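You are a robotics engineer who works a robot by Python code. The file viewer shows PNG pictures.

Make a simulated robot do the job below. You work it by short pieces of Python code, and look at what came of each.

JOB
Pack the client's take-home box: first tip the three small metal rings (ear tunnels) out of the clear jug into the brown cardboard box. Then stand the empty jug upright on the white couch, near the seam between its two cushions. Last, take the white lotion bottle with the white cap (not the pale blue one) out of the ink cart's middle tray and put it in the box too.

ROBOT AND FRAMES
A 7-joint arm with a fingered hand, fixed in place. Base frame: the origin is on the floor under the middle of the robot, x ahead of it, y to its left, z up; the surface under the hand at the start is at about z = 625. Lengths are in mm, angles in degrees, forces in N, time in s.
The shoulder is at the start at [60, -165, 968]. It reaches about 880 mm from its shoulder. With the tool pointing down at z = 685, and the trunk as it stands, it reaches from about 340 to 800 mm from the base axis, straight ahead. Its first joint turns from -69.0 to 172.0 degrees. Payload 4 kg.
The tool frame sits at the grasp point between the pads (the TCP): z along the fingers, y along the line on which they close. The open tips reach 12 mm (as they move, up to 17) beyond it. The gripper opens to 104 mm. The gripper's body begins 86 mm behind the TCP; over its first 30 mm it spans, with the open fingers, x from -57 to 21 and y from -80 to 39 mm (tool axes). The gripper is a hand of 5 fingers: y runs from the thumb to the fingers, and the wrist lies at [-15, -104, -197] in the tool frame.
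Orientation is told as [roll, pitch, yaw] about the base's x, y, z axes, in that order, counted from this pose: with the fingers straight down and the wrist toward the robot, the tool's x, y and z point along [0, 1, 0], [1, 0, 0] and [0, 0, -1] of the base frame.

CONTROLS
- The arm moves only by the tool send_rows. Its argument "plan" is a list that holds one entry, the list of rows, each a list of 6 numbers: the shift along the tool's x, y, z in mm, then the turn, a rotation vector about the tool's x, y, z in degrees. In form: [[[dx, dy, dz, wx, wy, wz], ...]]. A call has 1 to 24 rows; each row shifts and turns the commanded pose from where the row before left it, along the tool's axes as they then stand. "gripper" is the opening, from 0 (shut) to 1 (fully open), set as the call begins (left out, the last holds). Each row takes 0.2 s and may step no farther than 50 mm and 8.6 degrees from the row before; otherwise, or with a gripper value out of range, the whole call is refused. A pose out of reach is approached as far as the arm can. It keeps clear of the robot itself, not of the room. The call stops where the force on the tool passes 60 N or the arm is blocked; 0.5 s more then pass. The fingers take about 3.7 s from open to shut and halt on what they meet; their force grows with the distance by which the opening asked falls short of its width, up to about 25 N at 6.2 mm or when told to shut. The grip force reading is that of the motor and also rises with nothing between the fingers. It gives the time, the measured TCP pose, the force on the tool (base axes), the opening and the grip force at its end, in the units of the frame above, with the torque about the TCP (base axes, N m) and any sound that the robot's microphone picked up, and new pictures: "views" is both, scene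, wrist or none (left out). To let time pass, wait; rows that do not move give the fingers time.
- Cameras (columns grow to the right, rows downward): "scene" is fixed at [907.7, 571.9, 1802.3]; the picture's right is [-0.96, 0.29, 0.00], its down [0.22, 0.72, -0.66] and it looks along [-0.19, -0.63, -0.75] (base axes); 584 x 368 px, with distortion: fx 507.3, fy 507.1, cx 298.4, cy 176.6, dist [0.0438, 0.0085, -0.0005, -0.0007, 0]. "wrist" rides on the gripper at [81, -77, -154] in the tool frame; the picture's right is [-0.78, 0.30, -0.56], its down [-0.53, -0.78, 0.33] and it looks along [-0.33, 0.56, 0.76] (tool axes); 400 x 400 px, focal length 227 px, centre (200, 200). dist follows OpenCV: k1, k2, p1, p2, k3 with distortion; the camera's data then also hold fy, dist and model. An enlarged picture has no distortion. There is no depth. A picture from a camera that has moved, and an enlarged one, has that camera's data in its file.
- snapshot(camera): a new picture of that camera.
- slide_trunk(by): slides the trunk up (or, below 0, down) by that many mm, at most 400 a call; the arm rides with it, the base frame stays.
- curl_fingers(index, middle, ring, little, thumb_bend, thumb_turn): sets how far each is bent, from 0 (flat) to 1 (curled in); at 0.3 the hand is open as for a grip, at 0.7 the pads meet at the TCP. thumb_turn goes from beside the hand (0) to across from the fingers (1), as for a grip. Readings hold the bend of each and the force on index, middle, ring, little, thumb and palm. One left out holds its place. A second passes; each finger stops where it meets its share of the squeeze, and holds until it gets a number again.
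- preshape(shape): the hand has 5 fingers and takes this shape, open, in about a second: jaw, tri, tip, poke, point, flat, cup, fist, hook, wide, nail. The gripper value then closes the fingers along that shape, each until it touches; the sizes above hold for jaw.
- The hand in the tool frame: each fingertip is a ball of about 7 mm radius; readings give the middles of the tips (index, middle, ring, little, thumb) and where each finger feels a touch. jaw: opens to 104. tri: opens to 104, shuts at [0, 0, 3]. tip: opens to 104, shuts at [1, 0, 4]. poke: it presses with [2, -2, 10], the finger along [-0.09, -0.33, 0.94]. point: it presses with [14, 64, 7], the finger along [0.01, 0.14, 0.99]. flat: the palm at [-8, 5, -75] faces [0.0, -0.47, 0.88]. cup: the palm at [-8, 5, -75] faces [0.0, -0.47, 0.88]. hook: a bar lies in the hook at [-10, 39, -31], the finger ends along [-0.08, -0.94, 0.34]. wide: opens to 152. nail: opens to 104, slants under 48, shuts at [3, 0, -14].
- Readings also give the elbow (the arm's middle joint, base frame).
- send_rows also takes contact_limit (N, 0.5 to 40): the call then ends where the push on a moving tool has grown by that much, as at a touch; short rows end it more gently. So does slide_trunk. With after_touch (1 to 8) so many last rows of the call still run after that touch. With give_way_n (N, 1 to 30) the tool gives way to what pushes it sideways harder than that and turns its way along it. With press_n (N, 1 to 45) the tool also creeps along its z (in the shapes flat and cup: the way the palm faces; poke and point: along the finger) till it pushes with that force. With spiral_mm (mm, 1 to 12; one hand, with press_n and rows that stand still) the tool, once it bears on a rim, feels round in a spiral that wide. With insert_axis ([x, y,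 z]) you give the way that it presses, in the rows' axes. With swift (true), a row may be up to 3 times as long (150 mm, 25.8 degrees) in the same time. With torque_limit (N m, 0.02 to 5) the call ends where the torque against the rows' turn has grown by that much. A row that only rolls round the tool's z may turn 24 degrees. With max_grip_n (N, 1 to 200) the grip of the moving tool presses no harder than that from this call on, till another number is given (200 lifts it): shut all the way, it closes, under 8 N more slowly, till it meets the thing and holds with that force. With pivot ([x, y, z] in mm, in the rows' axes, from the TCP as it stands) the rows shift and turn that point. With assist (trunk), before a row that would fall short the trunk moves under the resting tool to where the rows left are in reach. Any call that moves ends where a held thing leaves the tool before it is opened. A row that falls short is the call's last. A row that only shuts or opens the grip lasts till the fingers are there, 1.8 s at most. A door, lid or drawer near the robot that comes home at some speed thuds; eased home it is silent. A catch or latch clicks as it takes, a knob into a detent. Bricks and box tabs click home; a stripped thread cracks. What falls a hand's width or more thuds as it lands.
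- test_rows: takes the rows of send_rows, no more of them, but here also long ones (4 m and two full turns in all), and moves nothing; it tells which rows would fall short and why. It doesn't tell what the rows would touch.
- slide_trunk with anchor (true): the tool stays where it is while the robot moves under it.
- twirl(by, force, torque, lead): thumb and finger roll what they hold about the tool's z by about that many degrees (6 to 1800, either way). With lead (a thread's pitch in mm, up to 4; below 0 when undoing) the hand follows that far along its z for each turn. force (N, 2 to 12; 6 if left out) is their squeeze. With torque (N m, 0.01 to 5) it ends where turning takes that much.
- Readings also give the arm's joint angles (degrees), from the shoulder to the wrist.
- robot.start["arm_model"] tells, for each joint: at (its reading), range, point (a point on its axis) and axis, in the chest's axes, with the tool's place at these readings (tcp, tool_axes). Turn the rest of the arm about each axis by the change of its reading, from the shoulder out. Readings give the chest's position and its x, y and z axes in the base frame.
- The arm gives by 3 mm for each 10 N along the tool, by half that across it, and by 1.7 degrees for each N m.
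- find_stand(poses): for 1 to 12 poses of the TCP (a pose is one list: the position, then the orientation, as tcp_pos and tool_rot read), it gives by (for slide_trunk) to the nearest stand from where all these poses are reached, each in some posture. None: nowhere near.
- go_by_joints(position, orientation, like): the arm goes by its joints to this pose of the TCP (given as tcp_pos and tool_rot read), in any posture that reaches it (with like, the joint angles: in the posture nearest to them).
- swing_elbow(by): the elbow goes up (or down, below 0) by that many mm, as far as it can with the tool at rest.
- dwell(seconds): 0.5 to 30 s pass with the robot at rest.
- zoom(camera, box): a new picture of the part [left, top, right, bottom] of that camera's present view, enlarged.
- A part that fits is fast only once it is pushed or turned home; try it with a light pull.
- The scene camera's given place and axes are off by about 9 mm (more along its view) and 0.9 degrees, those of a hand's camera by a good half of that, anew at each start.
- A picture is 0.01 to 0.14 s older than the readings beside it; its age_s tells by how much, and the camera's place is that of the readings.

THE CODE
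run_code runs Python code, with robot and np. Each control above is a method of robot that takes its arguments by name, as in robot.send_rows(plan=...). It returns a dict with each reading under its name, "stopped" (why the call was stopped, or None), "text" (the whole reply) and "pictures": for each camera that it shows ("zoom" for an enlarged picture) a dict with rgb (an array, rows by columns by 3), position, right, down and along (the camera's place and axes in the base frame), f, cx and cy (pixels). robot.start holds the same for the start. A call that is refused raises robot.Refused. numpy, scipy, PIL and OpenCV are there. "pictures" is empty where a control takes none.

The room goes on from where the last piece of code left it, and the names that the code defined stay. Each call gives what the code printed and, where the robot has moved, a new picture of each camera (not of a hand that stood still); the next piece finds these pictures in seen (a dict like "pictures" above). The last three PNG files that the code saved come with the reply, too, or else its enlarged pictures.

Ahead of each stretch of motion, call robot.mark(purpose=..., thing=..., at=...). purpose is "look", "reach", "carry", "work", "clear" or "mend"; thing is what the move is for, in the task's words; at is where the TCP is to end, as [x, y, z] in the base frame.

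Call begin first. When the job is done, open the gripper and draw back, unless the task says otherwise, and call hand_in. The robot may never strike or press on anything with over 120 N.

Request:
begin()

```text
The code runs in /workdir/runs/start0.
time_s: 0.0
tcp_pos: [503.6, -370.5, 865.7]
tool_rot: [0.1, 0.1, 0.2]
ft_force: [-0.1, -0.4, -0.6]
moment: [-0.04, -0.03, 0.01]
gripper_width: 103.7
finger_force: 0.0
shape: jaw
bend: [0.3, 0.3, 0.3, 0.3, 0.3, 0.97]
finger forces: [0.1, 0.0, 0.1, 0.1, 0.0, 0.1]
fingertips: [[6.5, 57.5, 3.6], [-10.8, 58.0, 3.8], [-27.7, 58.8, 0.2], [-43.0, 57.8, -18.7], [0.4, -59.0, 2.1]]
joint angles: [-8.9, 107.4, 13.6, 109.5, 90.9, -54.5, 28.2]
elbow: [95.4, -486.3, 1069.5]
trunk travel left (down, up): [-463.0, 447.0]
chest position: [1.3, -3.6, 968.6]
chest axes: [[1.0, 0.0004, -0.0015], [-0.0004, 1.0, 0.0039], [0.0015, -0.0039, 1.0]]
at 0 s; pictures: scene, wrist
```

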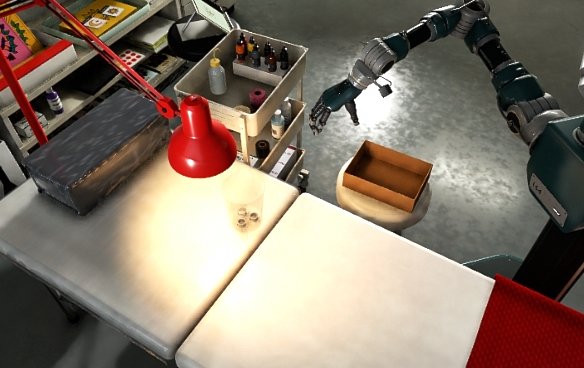

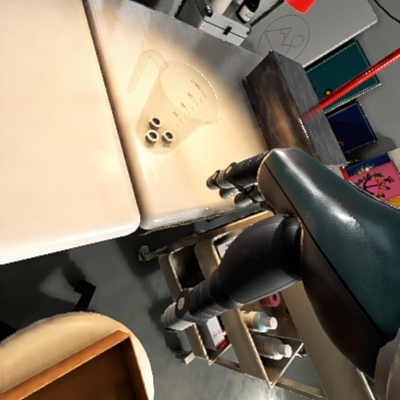

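```python
import json
s=robot.start
for k,v in s.items():
    if k not in('pictures','text'): print(k,v)
for c,p in s['pictures'].items():
    print(c,{k:v for k,v in p.items() if k!='rgb'})
z1=robot.zoom(camera='scene',box=[190,140,300,250])
z2=robot.zoom(camera='scene',box=[220,70,340,200])
z3=robot.zoom(camera='scene',box=[320,125,450,245])
print({k:v for k,v in z1['pictures']['zoom'].items() if k!='rgb'}, z1['pictures']['zoom']['rgb'].shape)
```

```text
stopped None
time_s 0.0
tcp_pos [503.6, -370.5, 865.7]
tool_rot [0.1, 0.1, 0.2]
ft_force [-0.1, -0.4, -0.6]
moment [-0.04, -0.03, 0.01]
gripper_width 103.7
finger_force 0.0
shape jaw
bend [0.3, 0.3, 0.3, 0.3, 0.3, 0.97]
finger forces [0.1, 0.0, 0.1, 0.1, 0.0, 0.1]
fingertips [[6.5, 57.5, 3.6], [-10.8, 58.0, 3.8], [-27.7, 58.8, 0.2], [-43.0, 57.8, -18.7], [0.4, -59.0, 2.1]]
joint angles [-8.9, 107.4, 13.6, 109.5, 90.9, -54.5, 28.2]
elbow [95.4, -486.3, 1069.5]
trunk travel left (down, up) [-463.0, 447.0]
chest position [1.3, -3.6, 968.6]
chest axes [[1.0, 0.0004, -0.0015], [-0.0004, 1.0, 0.0039], [0.0015, -0.0039, 1.0]]
arm_model {'at': [-8.94, 107.37, 13.59, 109.53, 90.91, -54.52, 28.15], 'range': [[-66.0, 170.0], [-23.0, 147.0], [-147.0, 147.0], [2.0, 144.0], [-164.0, 164.0], [-115.0, 115.0], [-172.0, 172.0]], 'point': [[58.6, -91.3, 0.3], [58.6, -161.3, 0.6], [63.2, -258.5, 31.1], [94.1, -484.0, 103.6], [196.0, -462.0, 106.4], [396.7, -378.3, 99.4], [429.9, -378.5, 55.5]], 'axis': [[0.0, -1.0, 0.0039], [-0.9881, 0.0006, 0.154], [0.046, -0.9532, 0.2987], [-0.0894, 0.2939, 0.9517], [0.9223, 0.385, -0.0323], [0.3773, -0.8794, 0.2904], [0.6032, -0.0046, -0.7976]], 'slides': [False, False, False, False, False, False, False], 'tcp': [501.5, -364.4, -97.8], 'tool_axes': [[-0.0011, 1.0, -0.0066], [1.0, 0.0011, 0.0018], [0.0018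, -0.0066, -1.0]]}
scene {'position': array([ 907.7,  571.9, 1802.3]), 'right': array([-0.9566,  0.2913,  0.    ]), 'down': array([ 0.2181,  0.7162, -0.6629]), 'along': array([-0.1931, -0.6342, -0.7487]), 'f': 507.3, 'cx': 298.4, 'cy': 176.6, 'fy': 507.1, 'dist': array([ 0.0438,  0.0085, -0.0005, -0.0007,  0.    ]), 'model': 'radial', 'age_s': 0.046}
wrist {'position': array([ 426.6, -289.4, 1020.7]), 'right': array([ 0.2976, -0.7764,  0.5555]), 'down': array([-0.7759, -0.5357, -0.3331]), 'along': array([ 0.5563, -0.3319, -0.7619]), 'f': 227.0, 'cx': 200.0, 'cy': 200.0, 'age_s': 0.033}
{'position': array([ 907.7,  571.9, 1802.3]), 'right': array([-0.9566,  0.2913,  0.    ]), 'down': array([ 0.2181,  0.7162, -0.6629]), 'along': array([-0.1931, -0.6342, -0.7487]), 'f': 1716.5, 'cx': 472.2, 'cy': 123.7, 'age_s': 0.046} (372, 584, 3)
at 0 s; pictures: 002_zoom.png, 003_zoom.png, 004_zoom.png
```

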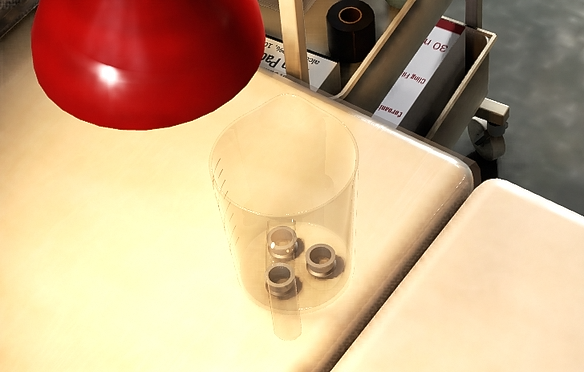

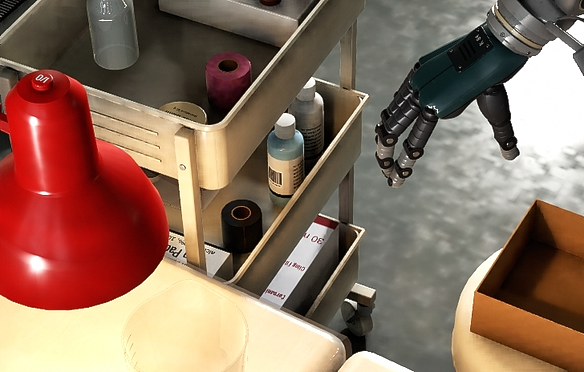

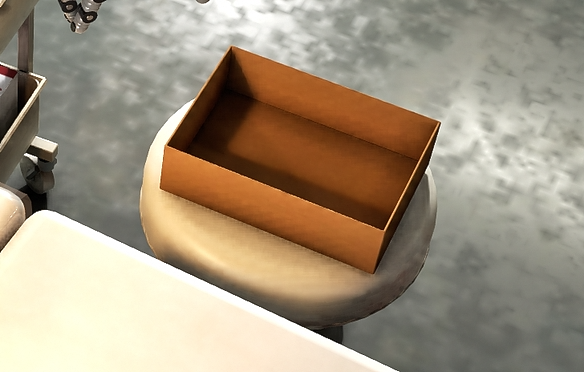

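```python
import cv2
from PIL import Image
from scipy.spatial.transform import Rotation as Rot
def ray(p,u,v):
    if 'dist' in p:
        K=np.array([[p['f'],0,p['cx']],[0,p.get('fy',p['f']),p['cy']],[0,0,1.]])
        x,y=cv2.undistortPoints(np.array([[[u,v]]],float),K,np.array(p['dist']))[0,0]
    else:
        x=(u-p['cx'])/p['f'];y=(v-p['cy'])/p['f']
    d=np.array(p['right'])*x+np.array(p['down'])*y+np.array(p['along'])
    return np.array(p['position'],float),d/np.linalg.norm(d)
def atz(p,u,v,z):
    o,d=ray(p,u,v);return o+d*(z-o[2])/d[2]
def proj(p,P):
    P=np.atleast_2d(np.array(P,float))-p['position']
    x=P@p['right'];y=P@p['down'];z=P@p['along'];x=x/z;y=y/z
    if 'dist' in p:
        k1,k2,p1,p2,k3=p['dist'];r2=x*x+y*y;f=1+k1*r2+k2*r2**2+k3*r2**3
        x,y=x*f+2*p1*x*y+p2*(r2+2*x*x),y*f+p1*(r2+2*y*y)+2*p2*x*y
    return np.stack([x*p['f']+p['cx'],y*p.get('fy',p['f'])+p['cy']],1).squeeze()
def tri(*obs):
    A=np.zeros((3,3));b=np.zeros(3);rs=[ray(*o) for o in obs]
    for o,d in rs:
        M=np.eye(3)-np.outer(d,d);A+=M;b+=M@o
    P=np.linalg.solve(A,b)
    return P.round(1),[round(float(np.linalg.norm(np.cross(P-o,d))),1) for o,d in rs]
def zoom(cam,box):
    return robot.zoom(camera=cam,box=box)['pictures']['zoom']
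def save(p,name,sc=1):
    im=Image.fromarray(np.asarray(p['rgb']).astype(np.uint8))
    if sc!=1: im=im.resize((int(im.width*sc),int(im.height*sc)),Image.LANCZOS)
    im.save(name)
S0=robot.start['pictures']['scene'];W0=robot.start['pictures']['wrist']
Z1,Z2,Z3=[z['pictures']['zoom'] for z in (z1,z2,z3)]
Wj=zoom('wrist',[110,35,240,165])
Wc=zoom('wrist',[140,220,320,400])
Wb=zoom('wrist',[0,240,160,400])
save(Wj,'a.png',2);save(Wc,'b.png',2);save(Wb,'c.png',2)
```

```text
at 0 s; pictures: a.png, b.png, c.png
```

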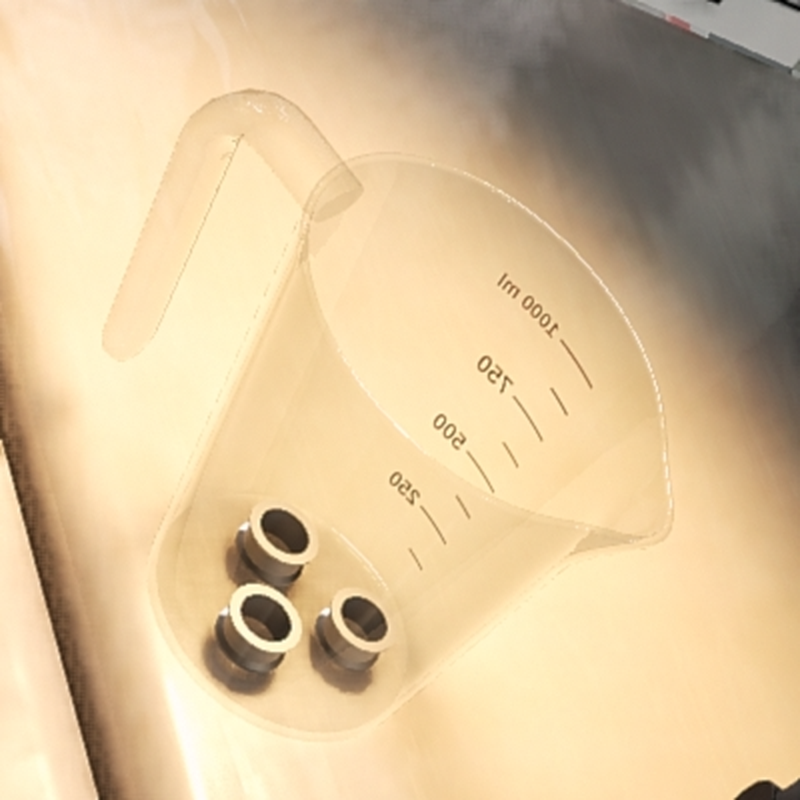

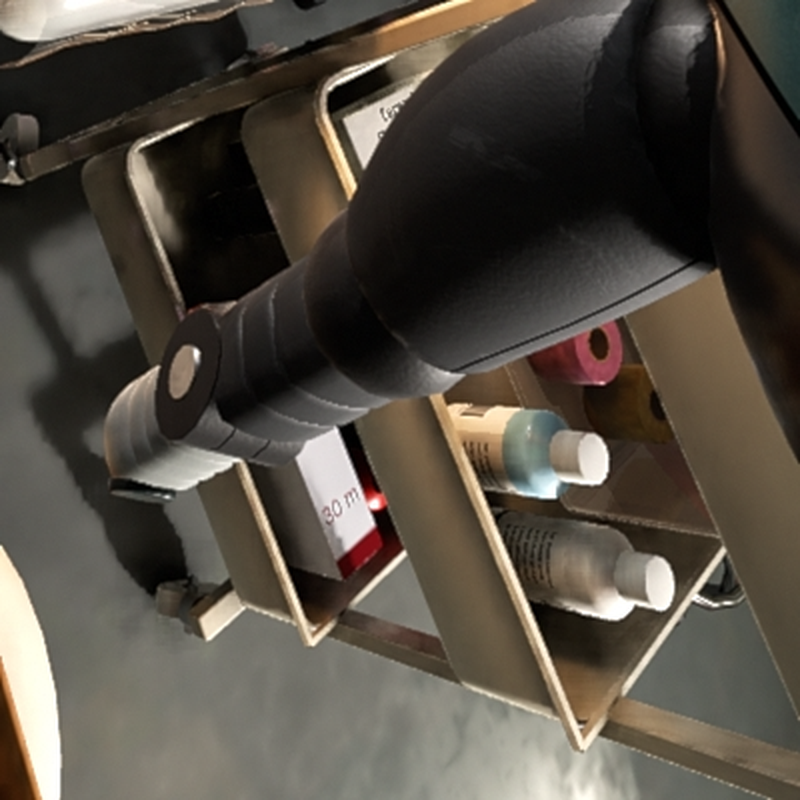

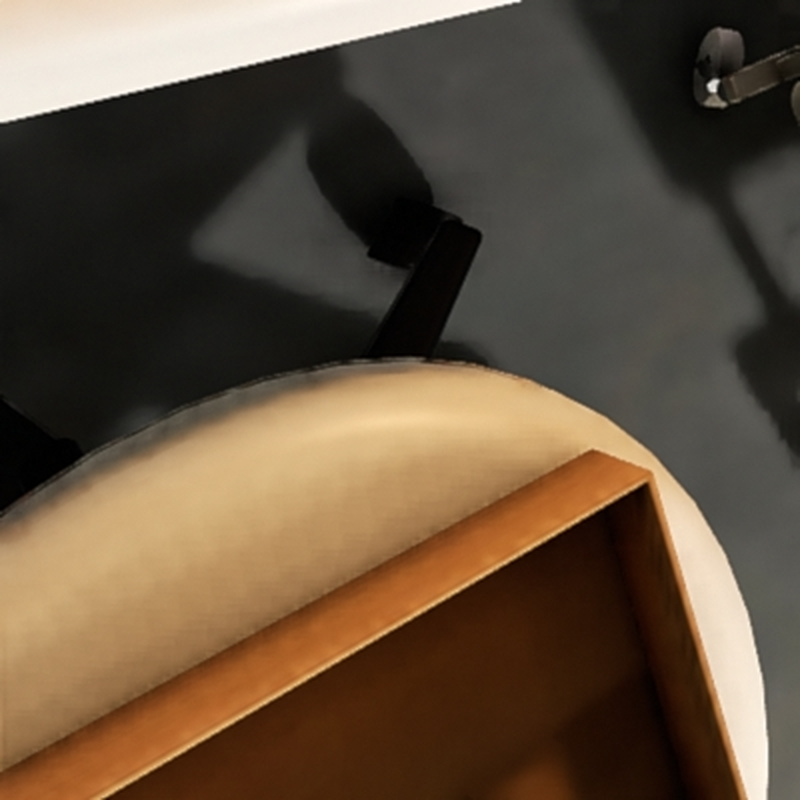

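```python
def w(p,u,v): return (p,u/2,v/2)
print('ringA',tri((Z1,280,274),w(Wj,284,531)))
print('ringB',tri((Z1,321,255),w(Wj,265,618)))
print('ringC',tri((Z1,282,237),w(Wj,361,620)))
print('spout',tri((Z1,288,93),w(Wj,668,537)))
print('handle end',tri((Z1,288,335),w(Wj,125,350)))
print('white cap',tri((Z2,307,83),w(Wc,659,583)))
print('blue cap',tri((Z2,285,120),w(Wc,595,459)))
print('mid tray corner',tri((Z2,367,95),w(Wc,582,748)))
print('low tray corner',tri((Z2,362,229),w(Wc,311,643)))
print('box corner top',tri((Z3,165,146),w(Wb,651,473)))
print('box corner bottom',tri((Z3,160,188),w(Wb,594,450)))
Za=zoom('scene',[255,85,315,145]);Zb=zoom('scene',[165,20,315,190]);Zc=zoom('scene',[210,160,280,240])
save(Za,'a.png',2);save(Zb,'b.png',2);save(Zc,'c.png',2)
```

```text
ringA (array([ 810.5, -289.8,  647. ]), [3.2, 3.2])
ringB (array([ 773. , -300.7,  645.2]), [3.0, 3.0])
ringC (array([ 800.3, -328.7,  645.3]), [3.1, 3.1])
spout (array([ 775.8, -376.7,  772. ]), [0.2, 0.2])
handle end (array([ 818.2, -216.9,  661.7]), [4.2, 4.2])
white cap (array([ 519.4, -873.4,  562.3]), [4.7, 4.7])
blue cap (array([ 566.4, -814. ,  558.7]), [4.1, 4.1])
mid tray corner (array([ 430.4, -890.8,  504.9]), [4.2, 4.2])
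low tray corner (array([ 431.9, -899. ,  230. ]), [0.1, 0.1])
box corner top (array([ 431. , -463.9,  546.8]), [3.2, 3.2])
box corner bottom (array([ 432.2, -461.4,  480.5]), [4.0, 4.0])
at 0 s; pictures: a.png, b.png, c.png
```

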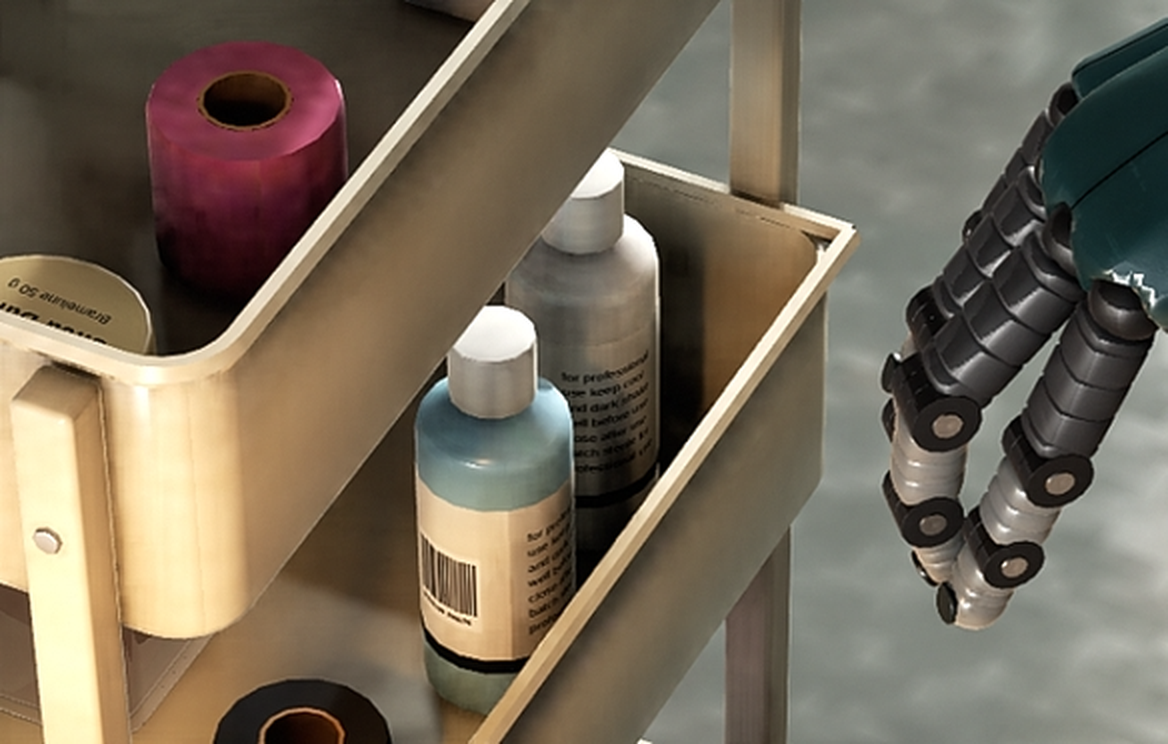

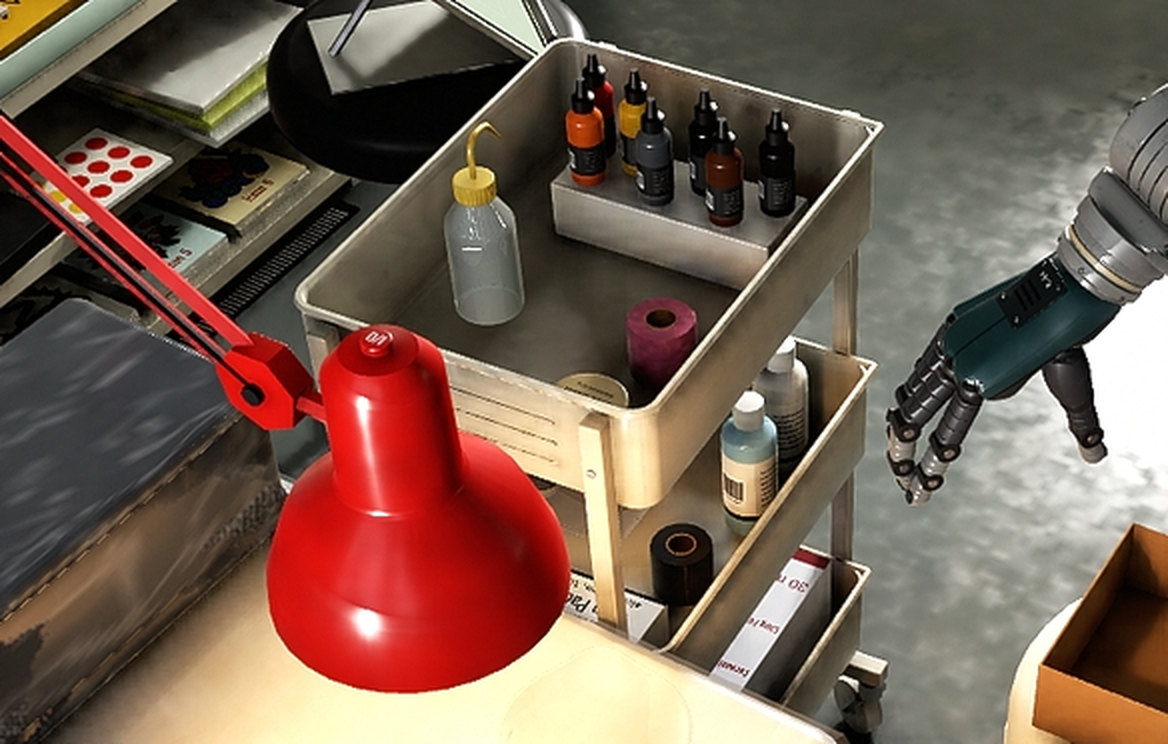

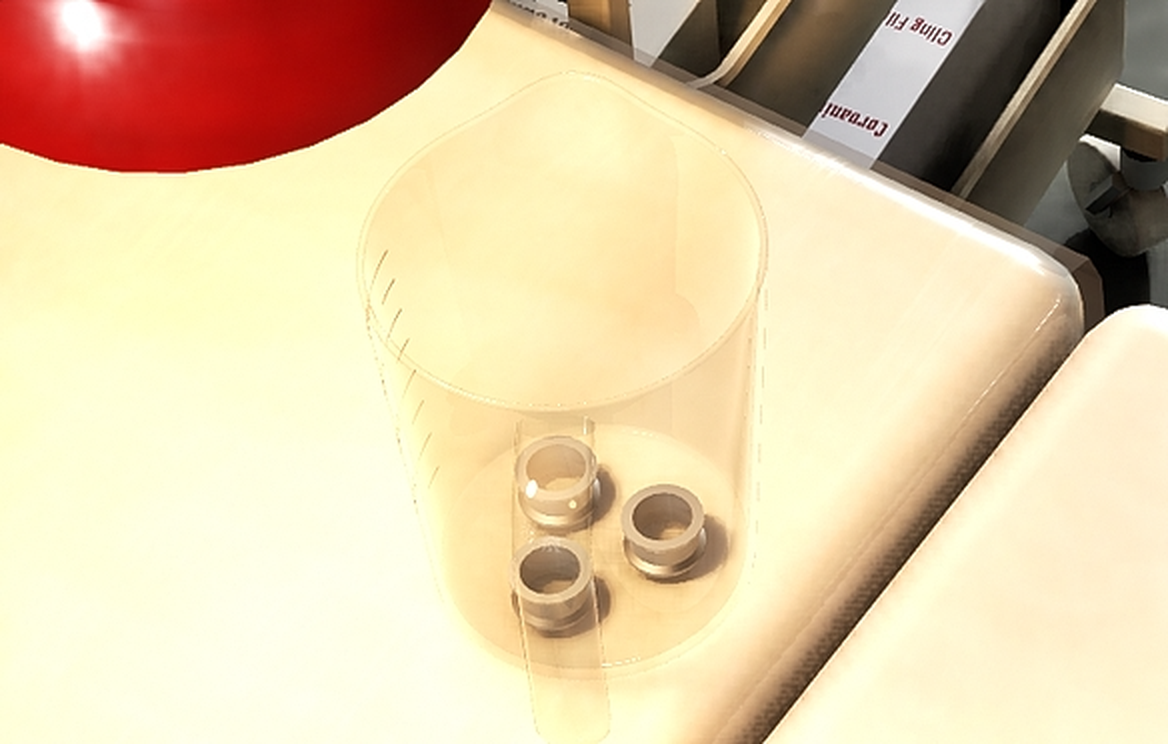

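```python
from scipy.optimize import least_squares
R0=np.array([[0,1,0],[1,0,0],[0,0,-1.]]).T
def RM(rpy): return Rot.from_euler('xyz',rpy,degrees=True).as_matrix()@R0
def RPY(R): return Rot.from_matrix(R@R0.T).as_euler('xyz',degrees=True)
def fitc(P):
    P=np.array(P)[:,:2]
    r=least_squares(lambda q:np.linalg.norm(P-q[:2],axis=1)-q[2],[*P.mean(0),50]);return r.x.round(1),np.abs(r.fun).max().round(1)
rimS=[(358,270),(372,325),(420,372),(480,399),(560,411),(640,395),(710,355),(755,300),(768,245),(750,185),(385,190)]
rimW=[(303,240),(312,195),(345,163),(390,153),(450,165),(520,200),(590,265),(635,335),(325,320),(370,390),(440,460),(500,500)]
for z in (760,770,780):
    print(z,fitc([atz(*w(Zc,*q),z) for q in rimS]),fitc([atz(*w(Wj,*q),z) for q in rimW]))
botS=[(440,590),(470,640),(530,672),(600,680),(670,662),(725,620),(755,560)]
botW=[(148,580),(160,635),(200,690),(260,728),(320,741),(370,728)]
for z in (625,630):
    print(z,fitc([atz(*w(Zc,*q),z) for q in botS]),fitc([atz(*w(Wj,*q),z) for q in botW]))
print('box',[atz(Z3,*q,547).round() for q in [(165,146),(232,46),(440,122),(385,231)]])
print('box bot',[atz(Z3,*q,480).round() for q in [(160,188),(374,273),(224,92)]])
R=RM(robot.start['tool_rot']);T=np.array(robot.start['tcp_pos'])
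tips=np.array(robot.start['fingertips'])@R.T+T
print(proj(Za,tips)*2,proj(Zb,tips)*2)
print('seam',[atz(S0,*q,625).round() for q in [(301,193),(175,358),(494,281)]])
print('seamW',[atz(W0,*q,625).round() for q in [(140,225),(88,0),(0,263)]])
print('lamp rays',[ (z,atz(*w(Zb,418,575),z).round(), np.linalg.norm(atz(*w(Zb,267,575),z)-atz(*w(Zb,569,570),z)).round()) for z in (900,1000,1050,1100,1200)])
Wl=zoom('wrist',[240,0,400,160]);save(Wl,'a.png',2)
save(S0,'b.png',2);save(W0,'c.png',2)
```

```text
760 (array([ 792.8, -318.9,   59. ]), np.float64(0.8)) (array([ 814.2, -305.9,   63.2]), np.float64(1.3))
770 (array([ 793.9, -310.3,   58.5]), np.float64(0.8)) (array([ 799.3, -305.3,   60.7]), np.float64(1.3))
780 (array([ 795. , -301.8,   57.9]), np.float64(0.8)) (array([ 784.5, -304.6,   58.3]), np.float64(1.2))
625 (array([ 795.3, -312.7,   49.7]), np.float64(0.3)) (array([ 793.2, -304.1,   49.8]), np.float64(0.4))
630 (array([ 795.7, -308.9,   49.5]), np.float64(0.3)) (array([ 788.6, -303.9,   49.2]), np.float64(0.3))
box [array([ 433., -466.,  547.]), array([ 307., -588.,  547.]), array([ 135., -412.,  547.]), array([ 258., -291.,  547.])]
box bot [array([ 435., -465.,  480.]), array([ 260., -288.,  480.]), array([ 312., -581.,  480.])]
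[[1022.99010736  571.31806369]
 [ 995.22166943  520.28053065]
 [ 967.58411964  458.63287549]
 [ 951.80631558  348.11505655]
 [1515.37322875  440.02338725]] [[ 935.87311552  485.27925868]
 [ 926.05991113  467.24289147]
 [ 916.29296185  445.45696884]
 [ 910.7171777   406.40061468]
 [1109.87844564  438.88048397]]
seam [array([ 616., -360.,  625.]), array([1045.,   33.,  625.]), array([222.,  71., 625.])]
seamW [array([ 591., -367.,  625.]), array([1009.,  -11.,  625.]), array([ 450., -229.,  625.])]
lamp rays [(900, array([ 879., -342.,  900.]), np.float64(170.0)), (1000, array([ 882., -240., 1000.]), np.float64(152.0)), (1050, array([ 883., -190., 1050.]), np.float64(142.0)), (1100, array([ 885., -139., 1100.]), np.float64(133.0)), (1200, array([ 888.,  -38., 1200.]), np.float64(114.0))]
at 0 s; pictures: a.png, b.png, c.png
```

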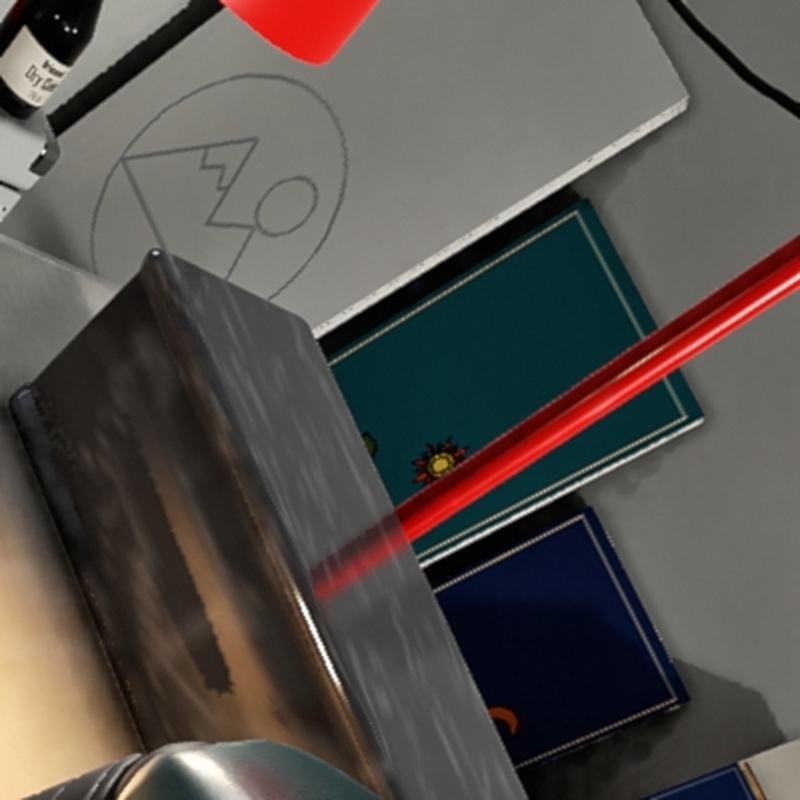

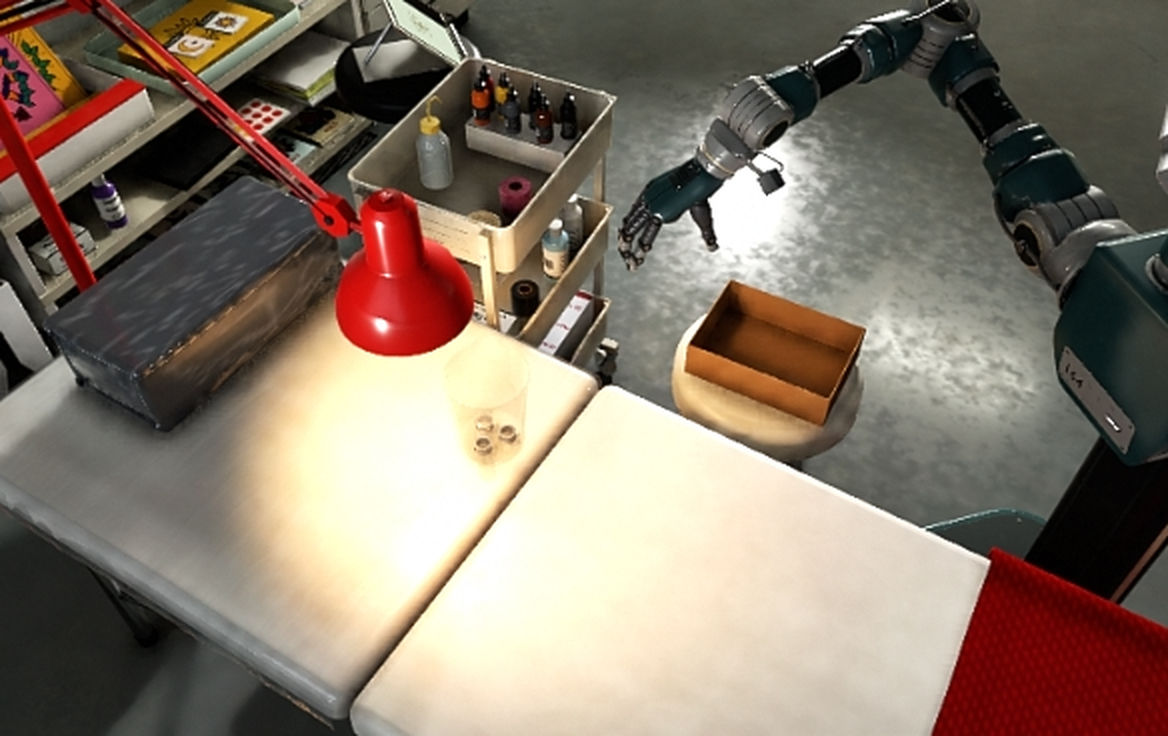

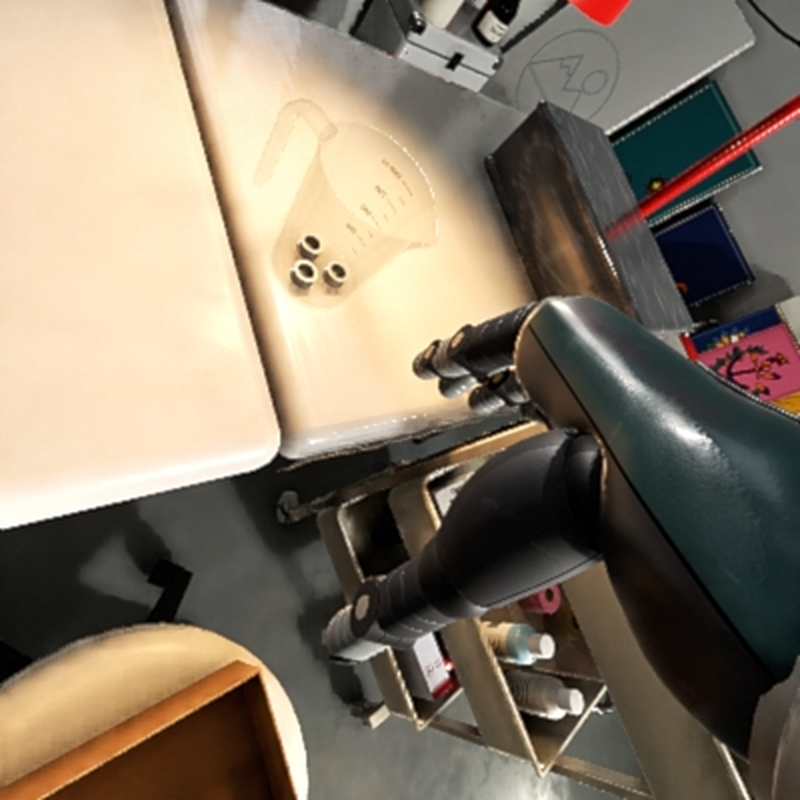

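```python
from scipy.spatial.transform import Slerp
AM=robot.start['arm_model'];Q0=np.array(AM['at']);LIM=np.array(AM['range']);PT=np.array(AM['point']);AX=np.array(AM['axis']);AX/=np.linalg.norm(AX,axis=1)[:,None]
CH0=np.array(robot.start['chest position']);CA=np.array(robot.start['chest axes']).T
def fk(q,cz=CH0[2]):
    R=np.eye(3);t=np.zeros(3);pts=[]
    for i in range(7):
        pts.append(R@PT[i]+t)
        Ri=Rot.from_rotvec(AX[i]*np.radians(q[i]-Q0[i])).as_matrix()
        t=t+R@(PT[i]-Ri@PT[i]);R=R@Ri
    c=np.array([CH0[0],CH0[1],cz])
    return CA@(R@np.array(AM['tcp'])+t)+c, CA@R@np.array(AM['tool_axes']).T, np.array(pts)@CA.T+c
def ik(P,R,q0,cz=CH0[2],wq=0.02,wm=0.0):
    mid=LIM.mean(1);half=(LIM[:,1]-LIM[:,0])/2
    def f(q):
        p,r,_=fk(q,cz)
        return np.r_[p-P,Rot.from_matrix(r@R.T).as_rotvec()*300,wq*(q-q0),wm*((q-mid)/half)**3]
    r=least_squares(f,np.clip(q0,LIM[:,0]+.1,LIM[:,1]-.1),bounds=(LIM[:,0],LIM[:,1]))
    return r.x,np.linalg.norm(r.fun[:6])
def side(psi,pitch=0,roll=0):
    z=np.array([1,0,0.]);x=np.array([0,0,1.]);B=np.stack([x,np.cross(z,x),z],1)
    return Rot.from_euler('ZYX',[psi,pitch,roll],degrees=True).as_matrix()@B
def hd(a): return np.array([np.cos(np.radians(a)),np.sin(np.radians(a)),0])
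def rot(ax,a): ax=np.array(ax,float);return Rot.from_rotvec(ax/np.linalg.norm(ax)*np.radians(a)).as_matrix()
UP=np.array([0,0,1.])
last=robot.start
def cur(): return np.array(last['tcp_pos'],float),RM(last['tool_rot'])
def torows(poses,start=None):
    P,R=start if start is not None else cur();rows=[]
    for p,r in poses:
        rows.append([float(v) for v in np.r_[R.T@(p-P),Rot.from_matrix(R.T@r).as_rotvec(degrees=True)]]);P,R=p,r
    return rows
np.set_printoptions(suppress=True,precision=1,linewidth=160)
J=np.array([790,-305,715.]);psi=28
Rg=side(psi);Pg=J+10*hd(psi);Ppre=J-110*hd(psi)
spout_t=Rg.T@(J+72*hd(-105)+57*UP-Pg);print('spout in tool',spout_t)
def pour(lip,sd,t):
    R=rot(np.cross(UP,hd(sd)),t)@rot(UP,sd+105)@Rg
    return np.array(lip)-R@spout_t,R
def follow(poses,q,cz=CH0[2],start=None,n=6,wm=0.6):
    P,R=start if start is not None else cur()
    for p,r in poses:
        sl=Slerp([0,1],Rot.from_matrix([R,r]))
        for s_ in np.linspace(0,1,n+1)[1:]:
            q,e=ik(P+(p-P)*s_,sl(s_).as_matrix(),q,cz,wm=wm)
        pts=fk(q,cz)[2];print(p.round(),'q',q.round(),'err',round(e,1),'elbow',pts[3].round(),'wrist',pts[5].round());P,R=p,r
    return q
for sd in (-105,-135,-160):
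    poses=[(Ppre,Rg),(Pg,Rg),(Pg+50*UP,Rg),pour([300,-470,790],sd,0),pour([300,-470,640],sd,60),pour([300,-470,575],sd,90),pour([300,-470,555],sd,125)]
    print(sd);follow(poses,Q0)
    print(robot.test_rows(plan=[torows(poses)])['text'])
print(proj(W0,tips))
o,d=ray(*w(Wl,325,65));print([ (o+d*s_).round() for s_ in (400,450,500,550)])
```

```text
spout in tool [ 57.   52.7 -59.1]
-105
[ 693. -357.  715.] q [-66. 106.  46.  98.  15. -24. 172.] err 166.2 elbow [ 164. -488. 1000.] wrist [ 450. -399.  884.]
[ 799. -300.  715.] q [-66. 133.  39.  77.  37. -19. 172.] err 192.1 elbow [ 287. -404. 1053.] wrist [ 571. -341.  917.]
[ 799. -300.  765.] q [-66. 131.  44.  78.  33. -21. 172.] err 165.0 elbow [ 280. -412. 1051.] wrist [ 570. -337.  935.]
[ 327. -396.  733.] q [-54.  18.  39. 124. -14.  12. 145.] err 0.0 elbow [-191. -283.  770.] wrist [ 104. -396.  718.]
[ 330. -386.  680.] q [-48.  16.  22. 114.  25.  24. 153.] err 0.0 elbow [-170. -267.  739.] wrist [ 118. -346.  622.]
[ 322. -417.  654.] q [-50.  28.  12. 108.  53.  36. 160.] err 0.0 elbow [-156. -326.  761.] wrist [ 118. -347.  596.]
[ 307. -470.  652.] q [-56.  50.   2. 114.  90.  57. 172.] err 28.6 elbow [-109. -427.  832.] wrist [ 124. -347.  626.]
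would fall short: row 1, 2, 3, 4, 7 (row 1: joint 1 at its end (1 is at the shoulder); short by 41.0 mm and 18.0 degrees; another posture of the arm reaches the last pose; with assist the robot looks for a place from which the rows are in reach)
fingertips at the last pose, as now bent (base frame): [[352.0, -463.0, 616.0], [357.0, -450.0, 626.0], [358.0, -434.0, 634.0], [349.0, -412.0, 633.0], [263.0, -484.0, 689.0]]
-135
[ 693. -357.  715.] q [-66. 106.  46.  98.  15. -24. 172.] err 166.2 elbow [ 164. -488. 1000.] wrist [ 450. -399.  884.]
[ 799. -300.  715.] q [-66. 133.  39.  77.  37. -19. 172.] err 192.1 elbow [ 287. -404. 1053.] wrist [ 571. -341.  917.]
[ 799. -300.  765.] q [-66. 131.  44.  78.  33. -21. 172.] err 165.0 elbow [ 280. -412. 1051.] wrist [ 570. -337.  935.]
[ 361. -419.  733.] q [-38.   5.  29. 132. -50. -23. 159.] err 0.0 elbow [-135. -206.  692.] wrist [ 167. -308.  718.]
[ 368. -412.  680.] q [-19. -20.  38. 115.  -5.   8. 152.] err 0.0 elbow [-32. -58. 659.] wrist [ 204. -271.  622.]
[ 345. -435.  654.] q [-23. -14.  32. 110.  39.  17. 142.] err 0.0 elbow [-55. -92. 656.] wrist [ 204. -272.  596.]
[ 306. -474.  652.] q [-32.  -2.  24. 113.  77.  28. 149.] err 0.0 elbow [-103. -162.  669.] wrist [ 186. -289.  613.]
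would fall short: row 1, 2, 3, 4, 5, 6, 7 (row 1: joint 1 at its end (1 is at the shoulder); short by 41.0 mm and 18.0 degrees; another posture of the arm reaches the last pose; with assist the robot looks for a place from which the rows are in reach)
fingertips at the last pose, as now bent (base frame): [[348.0, -490.0, 617.0], [359.0, -481.0, 626.0], [368.0, -468.0, 634.0], [371.0, -444.0, 633.0], [260.0, -464.0, 689.0]]
-160
[ 693. -357.  715.] q [-66. 106.  46.  98.  15. -24. 172.] err 166.2 elbow [ 164. -488. 1000.] wrist [ 450. -399.  884.]
[ 799. -300.  715.] q [-66. 133.  39.  77.  37. -19. 172.] err 192.1 elbow [ 287. -404. 1053.] wrist [ 571. -341.  917.]
[ 799. -300.  765.] q [-66. 131.  44.  78.  33. -21. 172.] err 165.0 elbow [ 280. -412. 1051.] wrist [ 570. -337.  935.]
[ 377. -450.  733.] q [-27.  16.  12. 127. -64. -65. 167.] err 0.0 elbow [ -69. -263.  669.] wrist [ 248. -267.  718.]
[ 386. -447.  680.] q [  2. -23.  55. 111. -39.  -0. 172.] err 72.6 elbow [ 85. -47. 650.] wrist [ 263. -313.  646.]
[ 356. -457.  654.] q [-13.  -7.  21. 101.  77.  49. 100.] err 0.0 elbow [   1. -131.  635.] wrist [ 296. -250.  596.]
[ 304. -476.  652.] q [-20.   1.  15. 107.  90.  60. 130.] err 0.0 elbow [ -36. -179.  642.] wrist [ 273. -258.  613.]
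would fall short: row 1, 2, 3, 4, 5, 6, 7 (row 1: joint 1 at its end (1 is at the shoulder); short by 41.0 mm and 18.0 degrees; another posture of the arm reaches the last pose; with assist the robot looks for a place from which the rows are in reach)
fingertips at the last pose, as now bent (base frame): [[335.0, -509.0, 617.0], [349.0, -506.0, 626.0], [362.0, -497.0, 634.0], [375.0, -477.0, 633.0], [266.0, -448.0, 689.0]]
[[209.9 188. ]
 [223.1 197.3]
 [238.  204.4]
 [262.4 207.3]
 [172.4 318.5]]
[array([ 814., -362.,  954.]), array([ 863., -371.,  945.]), array([ 911., -380.,  937.]), array([ 960., -389.,  929.])]
at 0 s; pictures: scene, wrist
```

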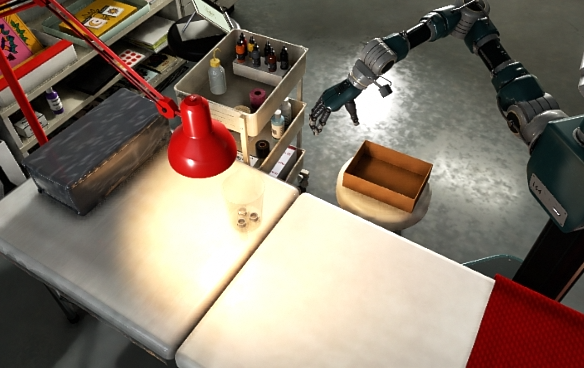

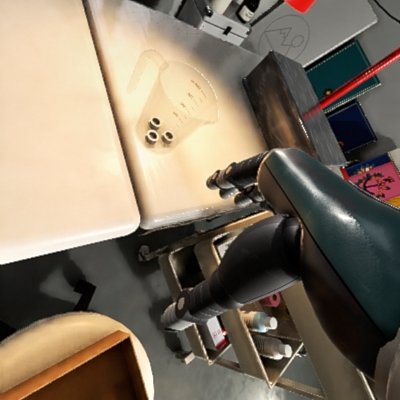

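```python
def show(name,P,R,q0,cz,wm=1.0):
    q=np.array(q0,float)
    for _ in range(4): q,e=ik(P,R,q,cz,wm=wm)
    pts=fk(q,cz)[2];print(name,np.round(P),'q',q.round(),'err',round(e,1),'elbow',pts[3].round(),'wrist',pts[5].round());return q
for cz in (968,860,760):
    print('cz',cz)
    q=show('pre',Ppre,Rg,[0,60,20,90,130,30,0],cz)
    q=follow([(Pg,Rg),(Pg+40*UP,Rg),pour([300,-470,790],-115,0),pour([300,-470,640],-115,60),pour([300,-470,575],-115,90),pour([300,-470,555],-115,125)],q,cz,start=(Ppre,Rg))
    print(' from start')
    follow([(Ppre,Rg)],Q0,cz,start=(cur()[0]+UP*(cz-968),cur()[1]),n=12)
```

```text
cz 968
pre [ 693. -357.  715.] q [ 17.  43. -20.  82. 126.  18.   9.] err 0.0 elbow [ 152. -390.  730.] wrist [ 470. -357.  700.]
[ 799. -300.  715.] q [ 37.  27. -25.  58. 113.  14.  13.] err 0.0 elbow [ 257. -314.  733.] wrist [ 576. -301.  700.]
[ 799. -300.  755.] q [ 40.  34. -35.  64. 134.  20.   3.] err 0.0 elbow [ 259. -347.  760.] wrist [ 576. -301.  740.]
[ 340. -402.  733.] q [-27. 101. -54. 128. 116.  95.  61.] err 0.0 elbow [  92. -502. 1006.] wrist [ 120. -363.  718.]
[ 344. -393.  680.] q [-19.  76. -54. 115. 107.  90. 108.] err 0.0 elbow [  40. -491.  871.] wrist [ 142. -316.  622.]
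[ 331. -421.  654.] q [-23.  70. -48. 110. 106.  89. 138.] err 0.0 elbow [  23. -480.  845.] wrist [ 142. -317.  596.]
[ 307. -472.  652.] q [-50.  60. -11. 112. 100.  74. 172.] err 0.1 elbow [ -60. -457.  842.] wrist [ 131. -339.  613.]
 from start
[ 693. -357.  715.] q [-66. 106.  46.  98.  15. -24. 172.] err 165.8 elbow [ 164. -488.  999.] wrist [ 450. -399.  884.]
cz 860
pre [ 693. -357.  715.] q [ 32.  61. -39.  94. 152.  30.   4.] err 0.0 elbow [ 166. -457.  720.] wrist [ 470. -357.  700.]
[ 799. -300.  715.] q [ 52.  44. -52.  72. 152.  28.   1.] err 0.0 elbow [ 268. -390.  711.] wrist [ 576. -301.  700.]
[ 799. -300.  755.] q [ 59.  48. -60.  75. 160.  31.  -1.] err 0.0 elbow [ 272. -405.  744.] wrist [ 576. -301.  740.]
[ 340. -402.  733.] q [ 29. 119. -94. 142. 117.  75.  58.] err 0.0 elbow [ -14. -472.  988.] wrist [ 120. -363.  718.]
[ 344. -393.  680.] q [  30.   95. -100.  134.  115.   93.  106.] err 0.0 elbow [  53. -505.  865.] wrist [ 142. -316.  622.]
[ 331. -421.  654.] q [ 23.  90. -96. 130. 116.  98. 137.] err 0.0 elbow [  65. -505.  843.] wrist [ 142. -317.  596.]
[ 307. -472.  652.] q [  78.  102. -146.  131.  114.   88.  172.] err 0.1 elbow [  -3. -500.  856.] wrist [ 131. -339.  613.]
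 from start
[ 693. -357.  715.] q [-66. 105.  54. 100.  13. -28. 172.] err 109.9 elbow [ 159. -489.  891.] wrist [ 454. -386.  820.]
cz 760
pre [ 693. -357.  715.] q [  96.   72. -108.  100.  164.   38.   20.] err 0.0 elbow [ 182. -483.  767.] wrist [ 470. -357.  700.]
[ 799. -300.  715.] q [ 108.   47. -131.   78.  164.   39.   42.] err 5.9 elbow [ 297. -401.  821.] wrist [ 576. -305.  695.]
[ 799. -300.  755.] q [ 119.   42. -147.   78.  164.   38.   54.] err 15.3 elbow [ 297. -382.  872.] wrist [ 577. -314.  730.]
[ 340. -402.  733.] q [ 36. 139. -84. 144. 119.  55.  71.] err 25.8 elbow [ -80. -404.  958.] wrist [ 124. -394.  711.]
[ 344. -393.  680.] q [-22. 119. -52. 144. 126. 104. 121.] err 18.2 elbow [ 127. -471.  894.] wrist [ 148. -331.  606.]
[ 331. -421.  654.] q [-16. 111. -56. 144. 126. 103. 144.] err 3.7 elbow [ 100. -487.  862.] wrist [ 143. -319.  592.]
[ 307. -472.  652.] q [  47.  116. -105.  144.  122.   81.  172.] err 3.4 elbow [ -38. -480.  844.] wrist [ 132. -342.  610.]
 from start
[ 693. -357.  715.] q [-66. 105.  62. 101.  14. -32. 172.] err 61.5 elbow [ 162. -488.  795.] wrist [ 460. -374.  766.]
at 0 s; pictures: none, as the robot has not moved
```

```python
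HP=np.array([[6,86,-13],[-43,86,-30],[0,-84,-13],[-58,40,-90],[-58,-40,-129],[24,40,-80],[81,-77,-154],[-15,-104,-197]])
Ppre=J-115*hd(psi)+10*UP
qp=show('pre',Ppre,Rg,[10,55,-15,90,120,25,10],968.6,wm=0.3)
poses=[]
for s_ in np.linspace(0,1,21)[1:]:
    p,r,pts=fk(Q0+(qp-Q0)*s_);poses.append((p,r));h=HP@r.T+p
    if round(s_*20)%2==0: print(round(s_,2),p.round(),'minz',h[:,2].min().round(),'jug d',np.linalg.norm(h[:,:2]-J[:2],axis=1).min().round())
print(np.array(torows(poses)))
print(robot.test_rows(plan=[torows(poses+[(Pg,Rg),pour([300,-470,790],-120,0),pour([300,-470,555],-120,125)])])['text'])
print(RPY(Rg))
```

```text
pre [ 688. -359.  725.] q [ 18.  46. -23.  84. 128.  20.  11.] err 0.0 elbow [ 150. -406.  745.] wrist [ 465. -359.  710.]
0.1 [ 520. -366.  860.] minz 865.0 jug d 195.0
0.2 [ 539. -365.  853.] minz 850.0 jug d 183.0
0.3 [ 558. -367.  848.] minz 837.0 jug d 173.0
0.4 [ 578. -370.  842.] minz 825.0 jug d 168.0
0.5 [ 598. -375.  834.] minz 813.0 jug d 167.0
0.6 [ 618. -380.  821.] minz 800.0 jug d 170.0
0.7 [ 637. -383.  804.] minz 772.0 jug d 173.0
0.8 [ 655. -382.  782.] minz 735.0 jug d 173.0
0.9 [ 672. -374.  755.] minz 700.0 jug d 168.0
1.0 [ 688. -359.  725.] minz 667.0 jug d 153.0
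[[  4.    7.5   2.   -2.7   5.4   0.8]
 [  0.5   8.6   4.6  -2.8   5.5   0.8]
 [ -0.1   8.8   4.3  -2.9   5.4   0.9]
 [ -0.6   9.    4.2  -3.    5.3   1.1]
 [ -1.3   9.1   4.2  -3.1   5.1   1.2]
 [ -1.9   9.2   4.3  -3.2   4.9   1.4]
 [ -2.6   9.1   4.5  -3.3   4.8   1.5]
 [ -3.4   8.9   4.9  -3.3   4.6   1.7]
 [ -4.2   8.6   5.3  -3.3   4.4   1.9]
 [ -5.    8.2   5.9  -3.3   4.1   2. ]
 [ -5.9   7.6   6.5  -3.3   3.9   2.2]
 [ -6.9   6.9   7.1  -3.3   3.7   2.3]
 [ -7.9   6.    7.8  -3.3   3.4   2.5]
 [ -8.9   4.9   8.5  -3.2   3.1   2.6]
 [ -9.9   3.7   9.1  -3.2   2.8   2.7]
 [-11.    2.4   9.8  -3.1   2.5   2.8]
 [-12.    0.9  10.4  -3.    2.2   2.9]
 [-13.   -0.7  10.9  -2.9   1.8   3. ]
 [-14.   -2.4  11.2  -2.8   1.5   3.1]
 [-14.9  -4.3  11.5  -2.7   1.2   3.1]]
every row is in reach
fingertips at the last pose, as now bent (base frame): [[352.0, -477.0, 617.0], [361.0, -466.0, 626.0], [366.0, -451.0, 634.0], [362.0, -427.0, 633.0], [261.0, -474.0, 689.0]]
[ 90.   0. -62.]
at 0 s; pictures: scene, wrist
```

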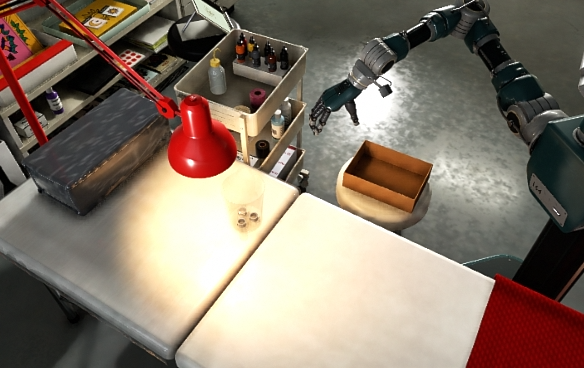

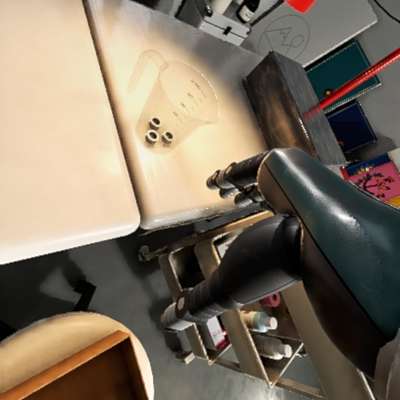

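```python
def rep(r):
    global last
    last=r
    for k in ('stopped','time_s','tcp_pos','tool_rot','ft_force','moment','gripper_width','finger_force','finger forces','fingertips','joint angles','elbow','chest position'):
        print(k,r.get(k),end=' | ')
    print({k:v for k,v in r.items() if k not in robot.start})
    return r
robot.mark(purpose='reach',thing='clear jug',at=Pg.round().tolist())
rep(robot.preshape(shape='wide'))
rep(robot.go_by_joints(position=Ppre.tolist(),orientation=RPY(Rg).tolist(),like=qp.tolist()))
print(last['text'])
W1=robot.snapshot(camera='wrist')['pictures']['wrist'];st1=last
c=proj(W1,J);print(c)
Wj1=zoom('wrist',[max(0,c[0]-100),max(0,c[1]-100),c[0]+100,c[1]+100]);save(Wj1,'a.png',2)
Sj1=zoom('scene',[205,135,345,245]);save(Sj1,'b.png',2)
```

```text
stopped None | time_s 0.9 | tcp_pos [503.6, -370.5, 865.9] | tool_rot [0.1, 0.1, 0.2] | ft_force [-1.0, -0.3, 0.1] | moment [0.01, -0.01, 0.0] | gripper_width 147.9 | finger_force 0.0 | finger forces [0.1, 0.0, 0.0, 0.1, 0.0, 0.1] | fingertips [[6.0, 80.9, -13.2], [-10.7, 81.2, -10.2], [-28.2, 79.6, -14.1], [-44.7, 74.9, -33.8], [0.2, -83.3, -14.0]] | joint angles [-9.1, 107.5, 13.7, 109.4, 91.1, -54.5, 28.1] | elbow [95.2, -489.4, 1071.6] | chest position [1.2, -3.6, 968.6] | {}
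stopped None | time_s 4.2 | tcp_pos [688.6, -359.5, 725.2] | tool_rot [90.0, -0.1, -61.9] | ft_force [0.2, -0.2, -0.1] | moment [0.04, -0.01, -0.01] | gripper_width 151.9 | finger_force 0.0 | finger forces [0.1, 0.0, 0.0, 0.0, 0.0, 0.1] | fingertips [[6.1, 82.4, -13.8], [-10.5, 82.8, -12.9], [-28.4, 84.0, -17.6], [-45.7, 76.7, -36.6], [0.6, -84.3, -15.3]] | joint angles [17.6, 47.2, -24.1, 84.7, 129.1, 21.3, 11.1] | elbow [150.6, -407.3, 745.7] | chest position [1.7, -3.2, 968.6] | {}
time_s: 4.2
tcp_pos: [688.6, -359.5, 725.2]
tool_rot: [90.0, -0.1, -61.9]
ft_force: [0.2, -0.2, -0.1]
moment: [0.04, -0.01, -0.01]
gripper_width: 151.9
finger_force: 0.0
shape: wide
bend: [0.14, 0.16, 0.13, 0.0, 0.0, 1.0]
finger forces: [0.1, 0.0, 0.0, 0.0, 0.0, 0.1]
fingertips: [[6.1, 82.4, -13.8], [-10.5, 82.8, -12.9], [-28.4, 84.0, -17.6], [-45.7, 76.7, -36.6], [0.6, -84.3, -15.3]]
joint angles: [17.6, 47.2, -24.1, 84.7, 129.1, 21.3, 11.1]
elbow: [150.6, -407.3, 745.7]
trunk travel left (down, up): [-463.0, 447.0]
chest position: [1.7, -3.2, 968.6]
chest axes: [[1.0, 0.0, -0.0019], [0.0, 1.0, 0.0035], [0.0019, -0.0035, 1.0]]
[155.2 263.8]
at 4 s; pictures: scene, wrist, a.png, b.png
```

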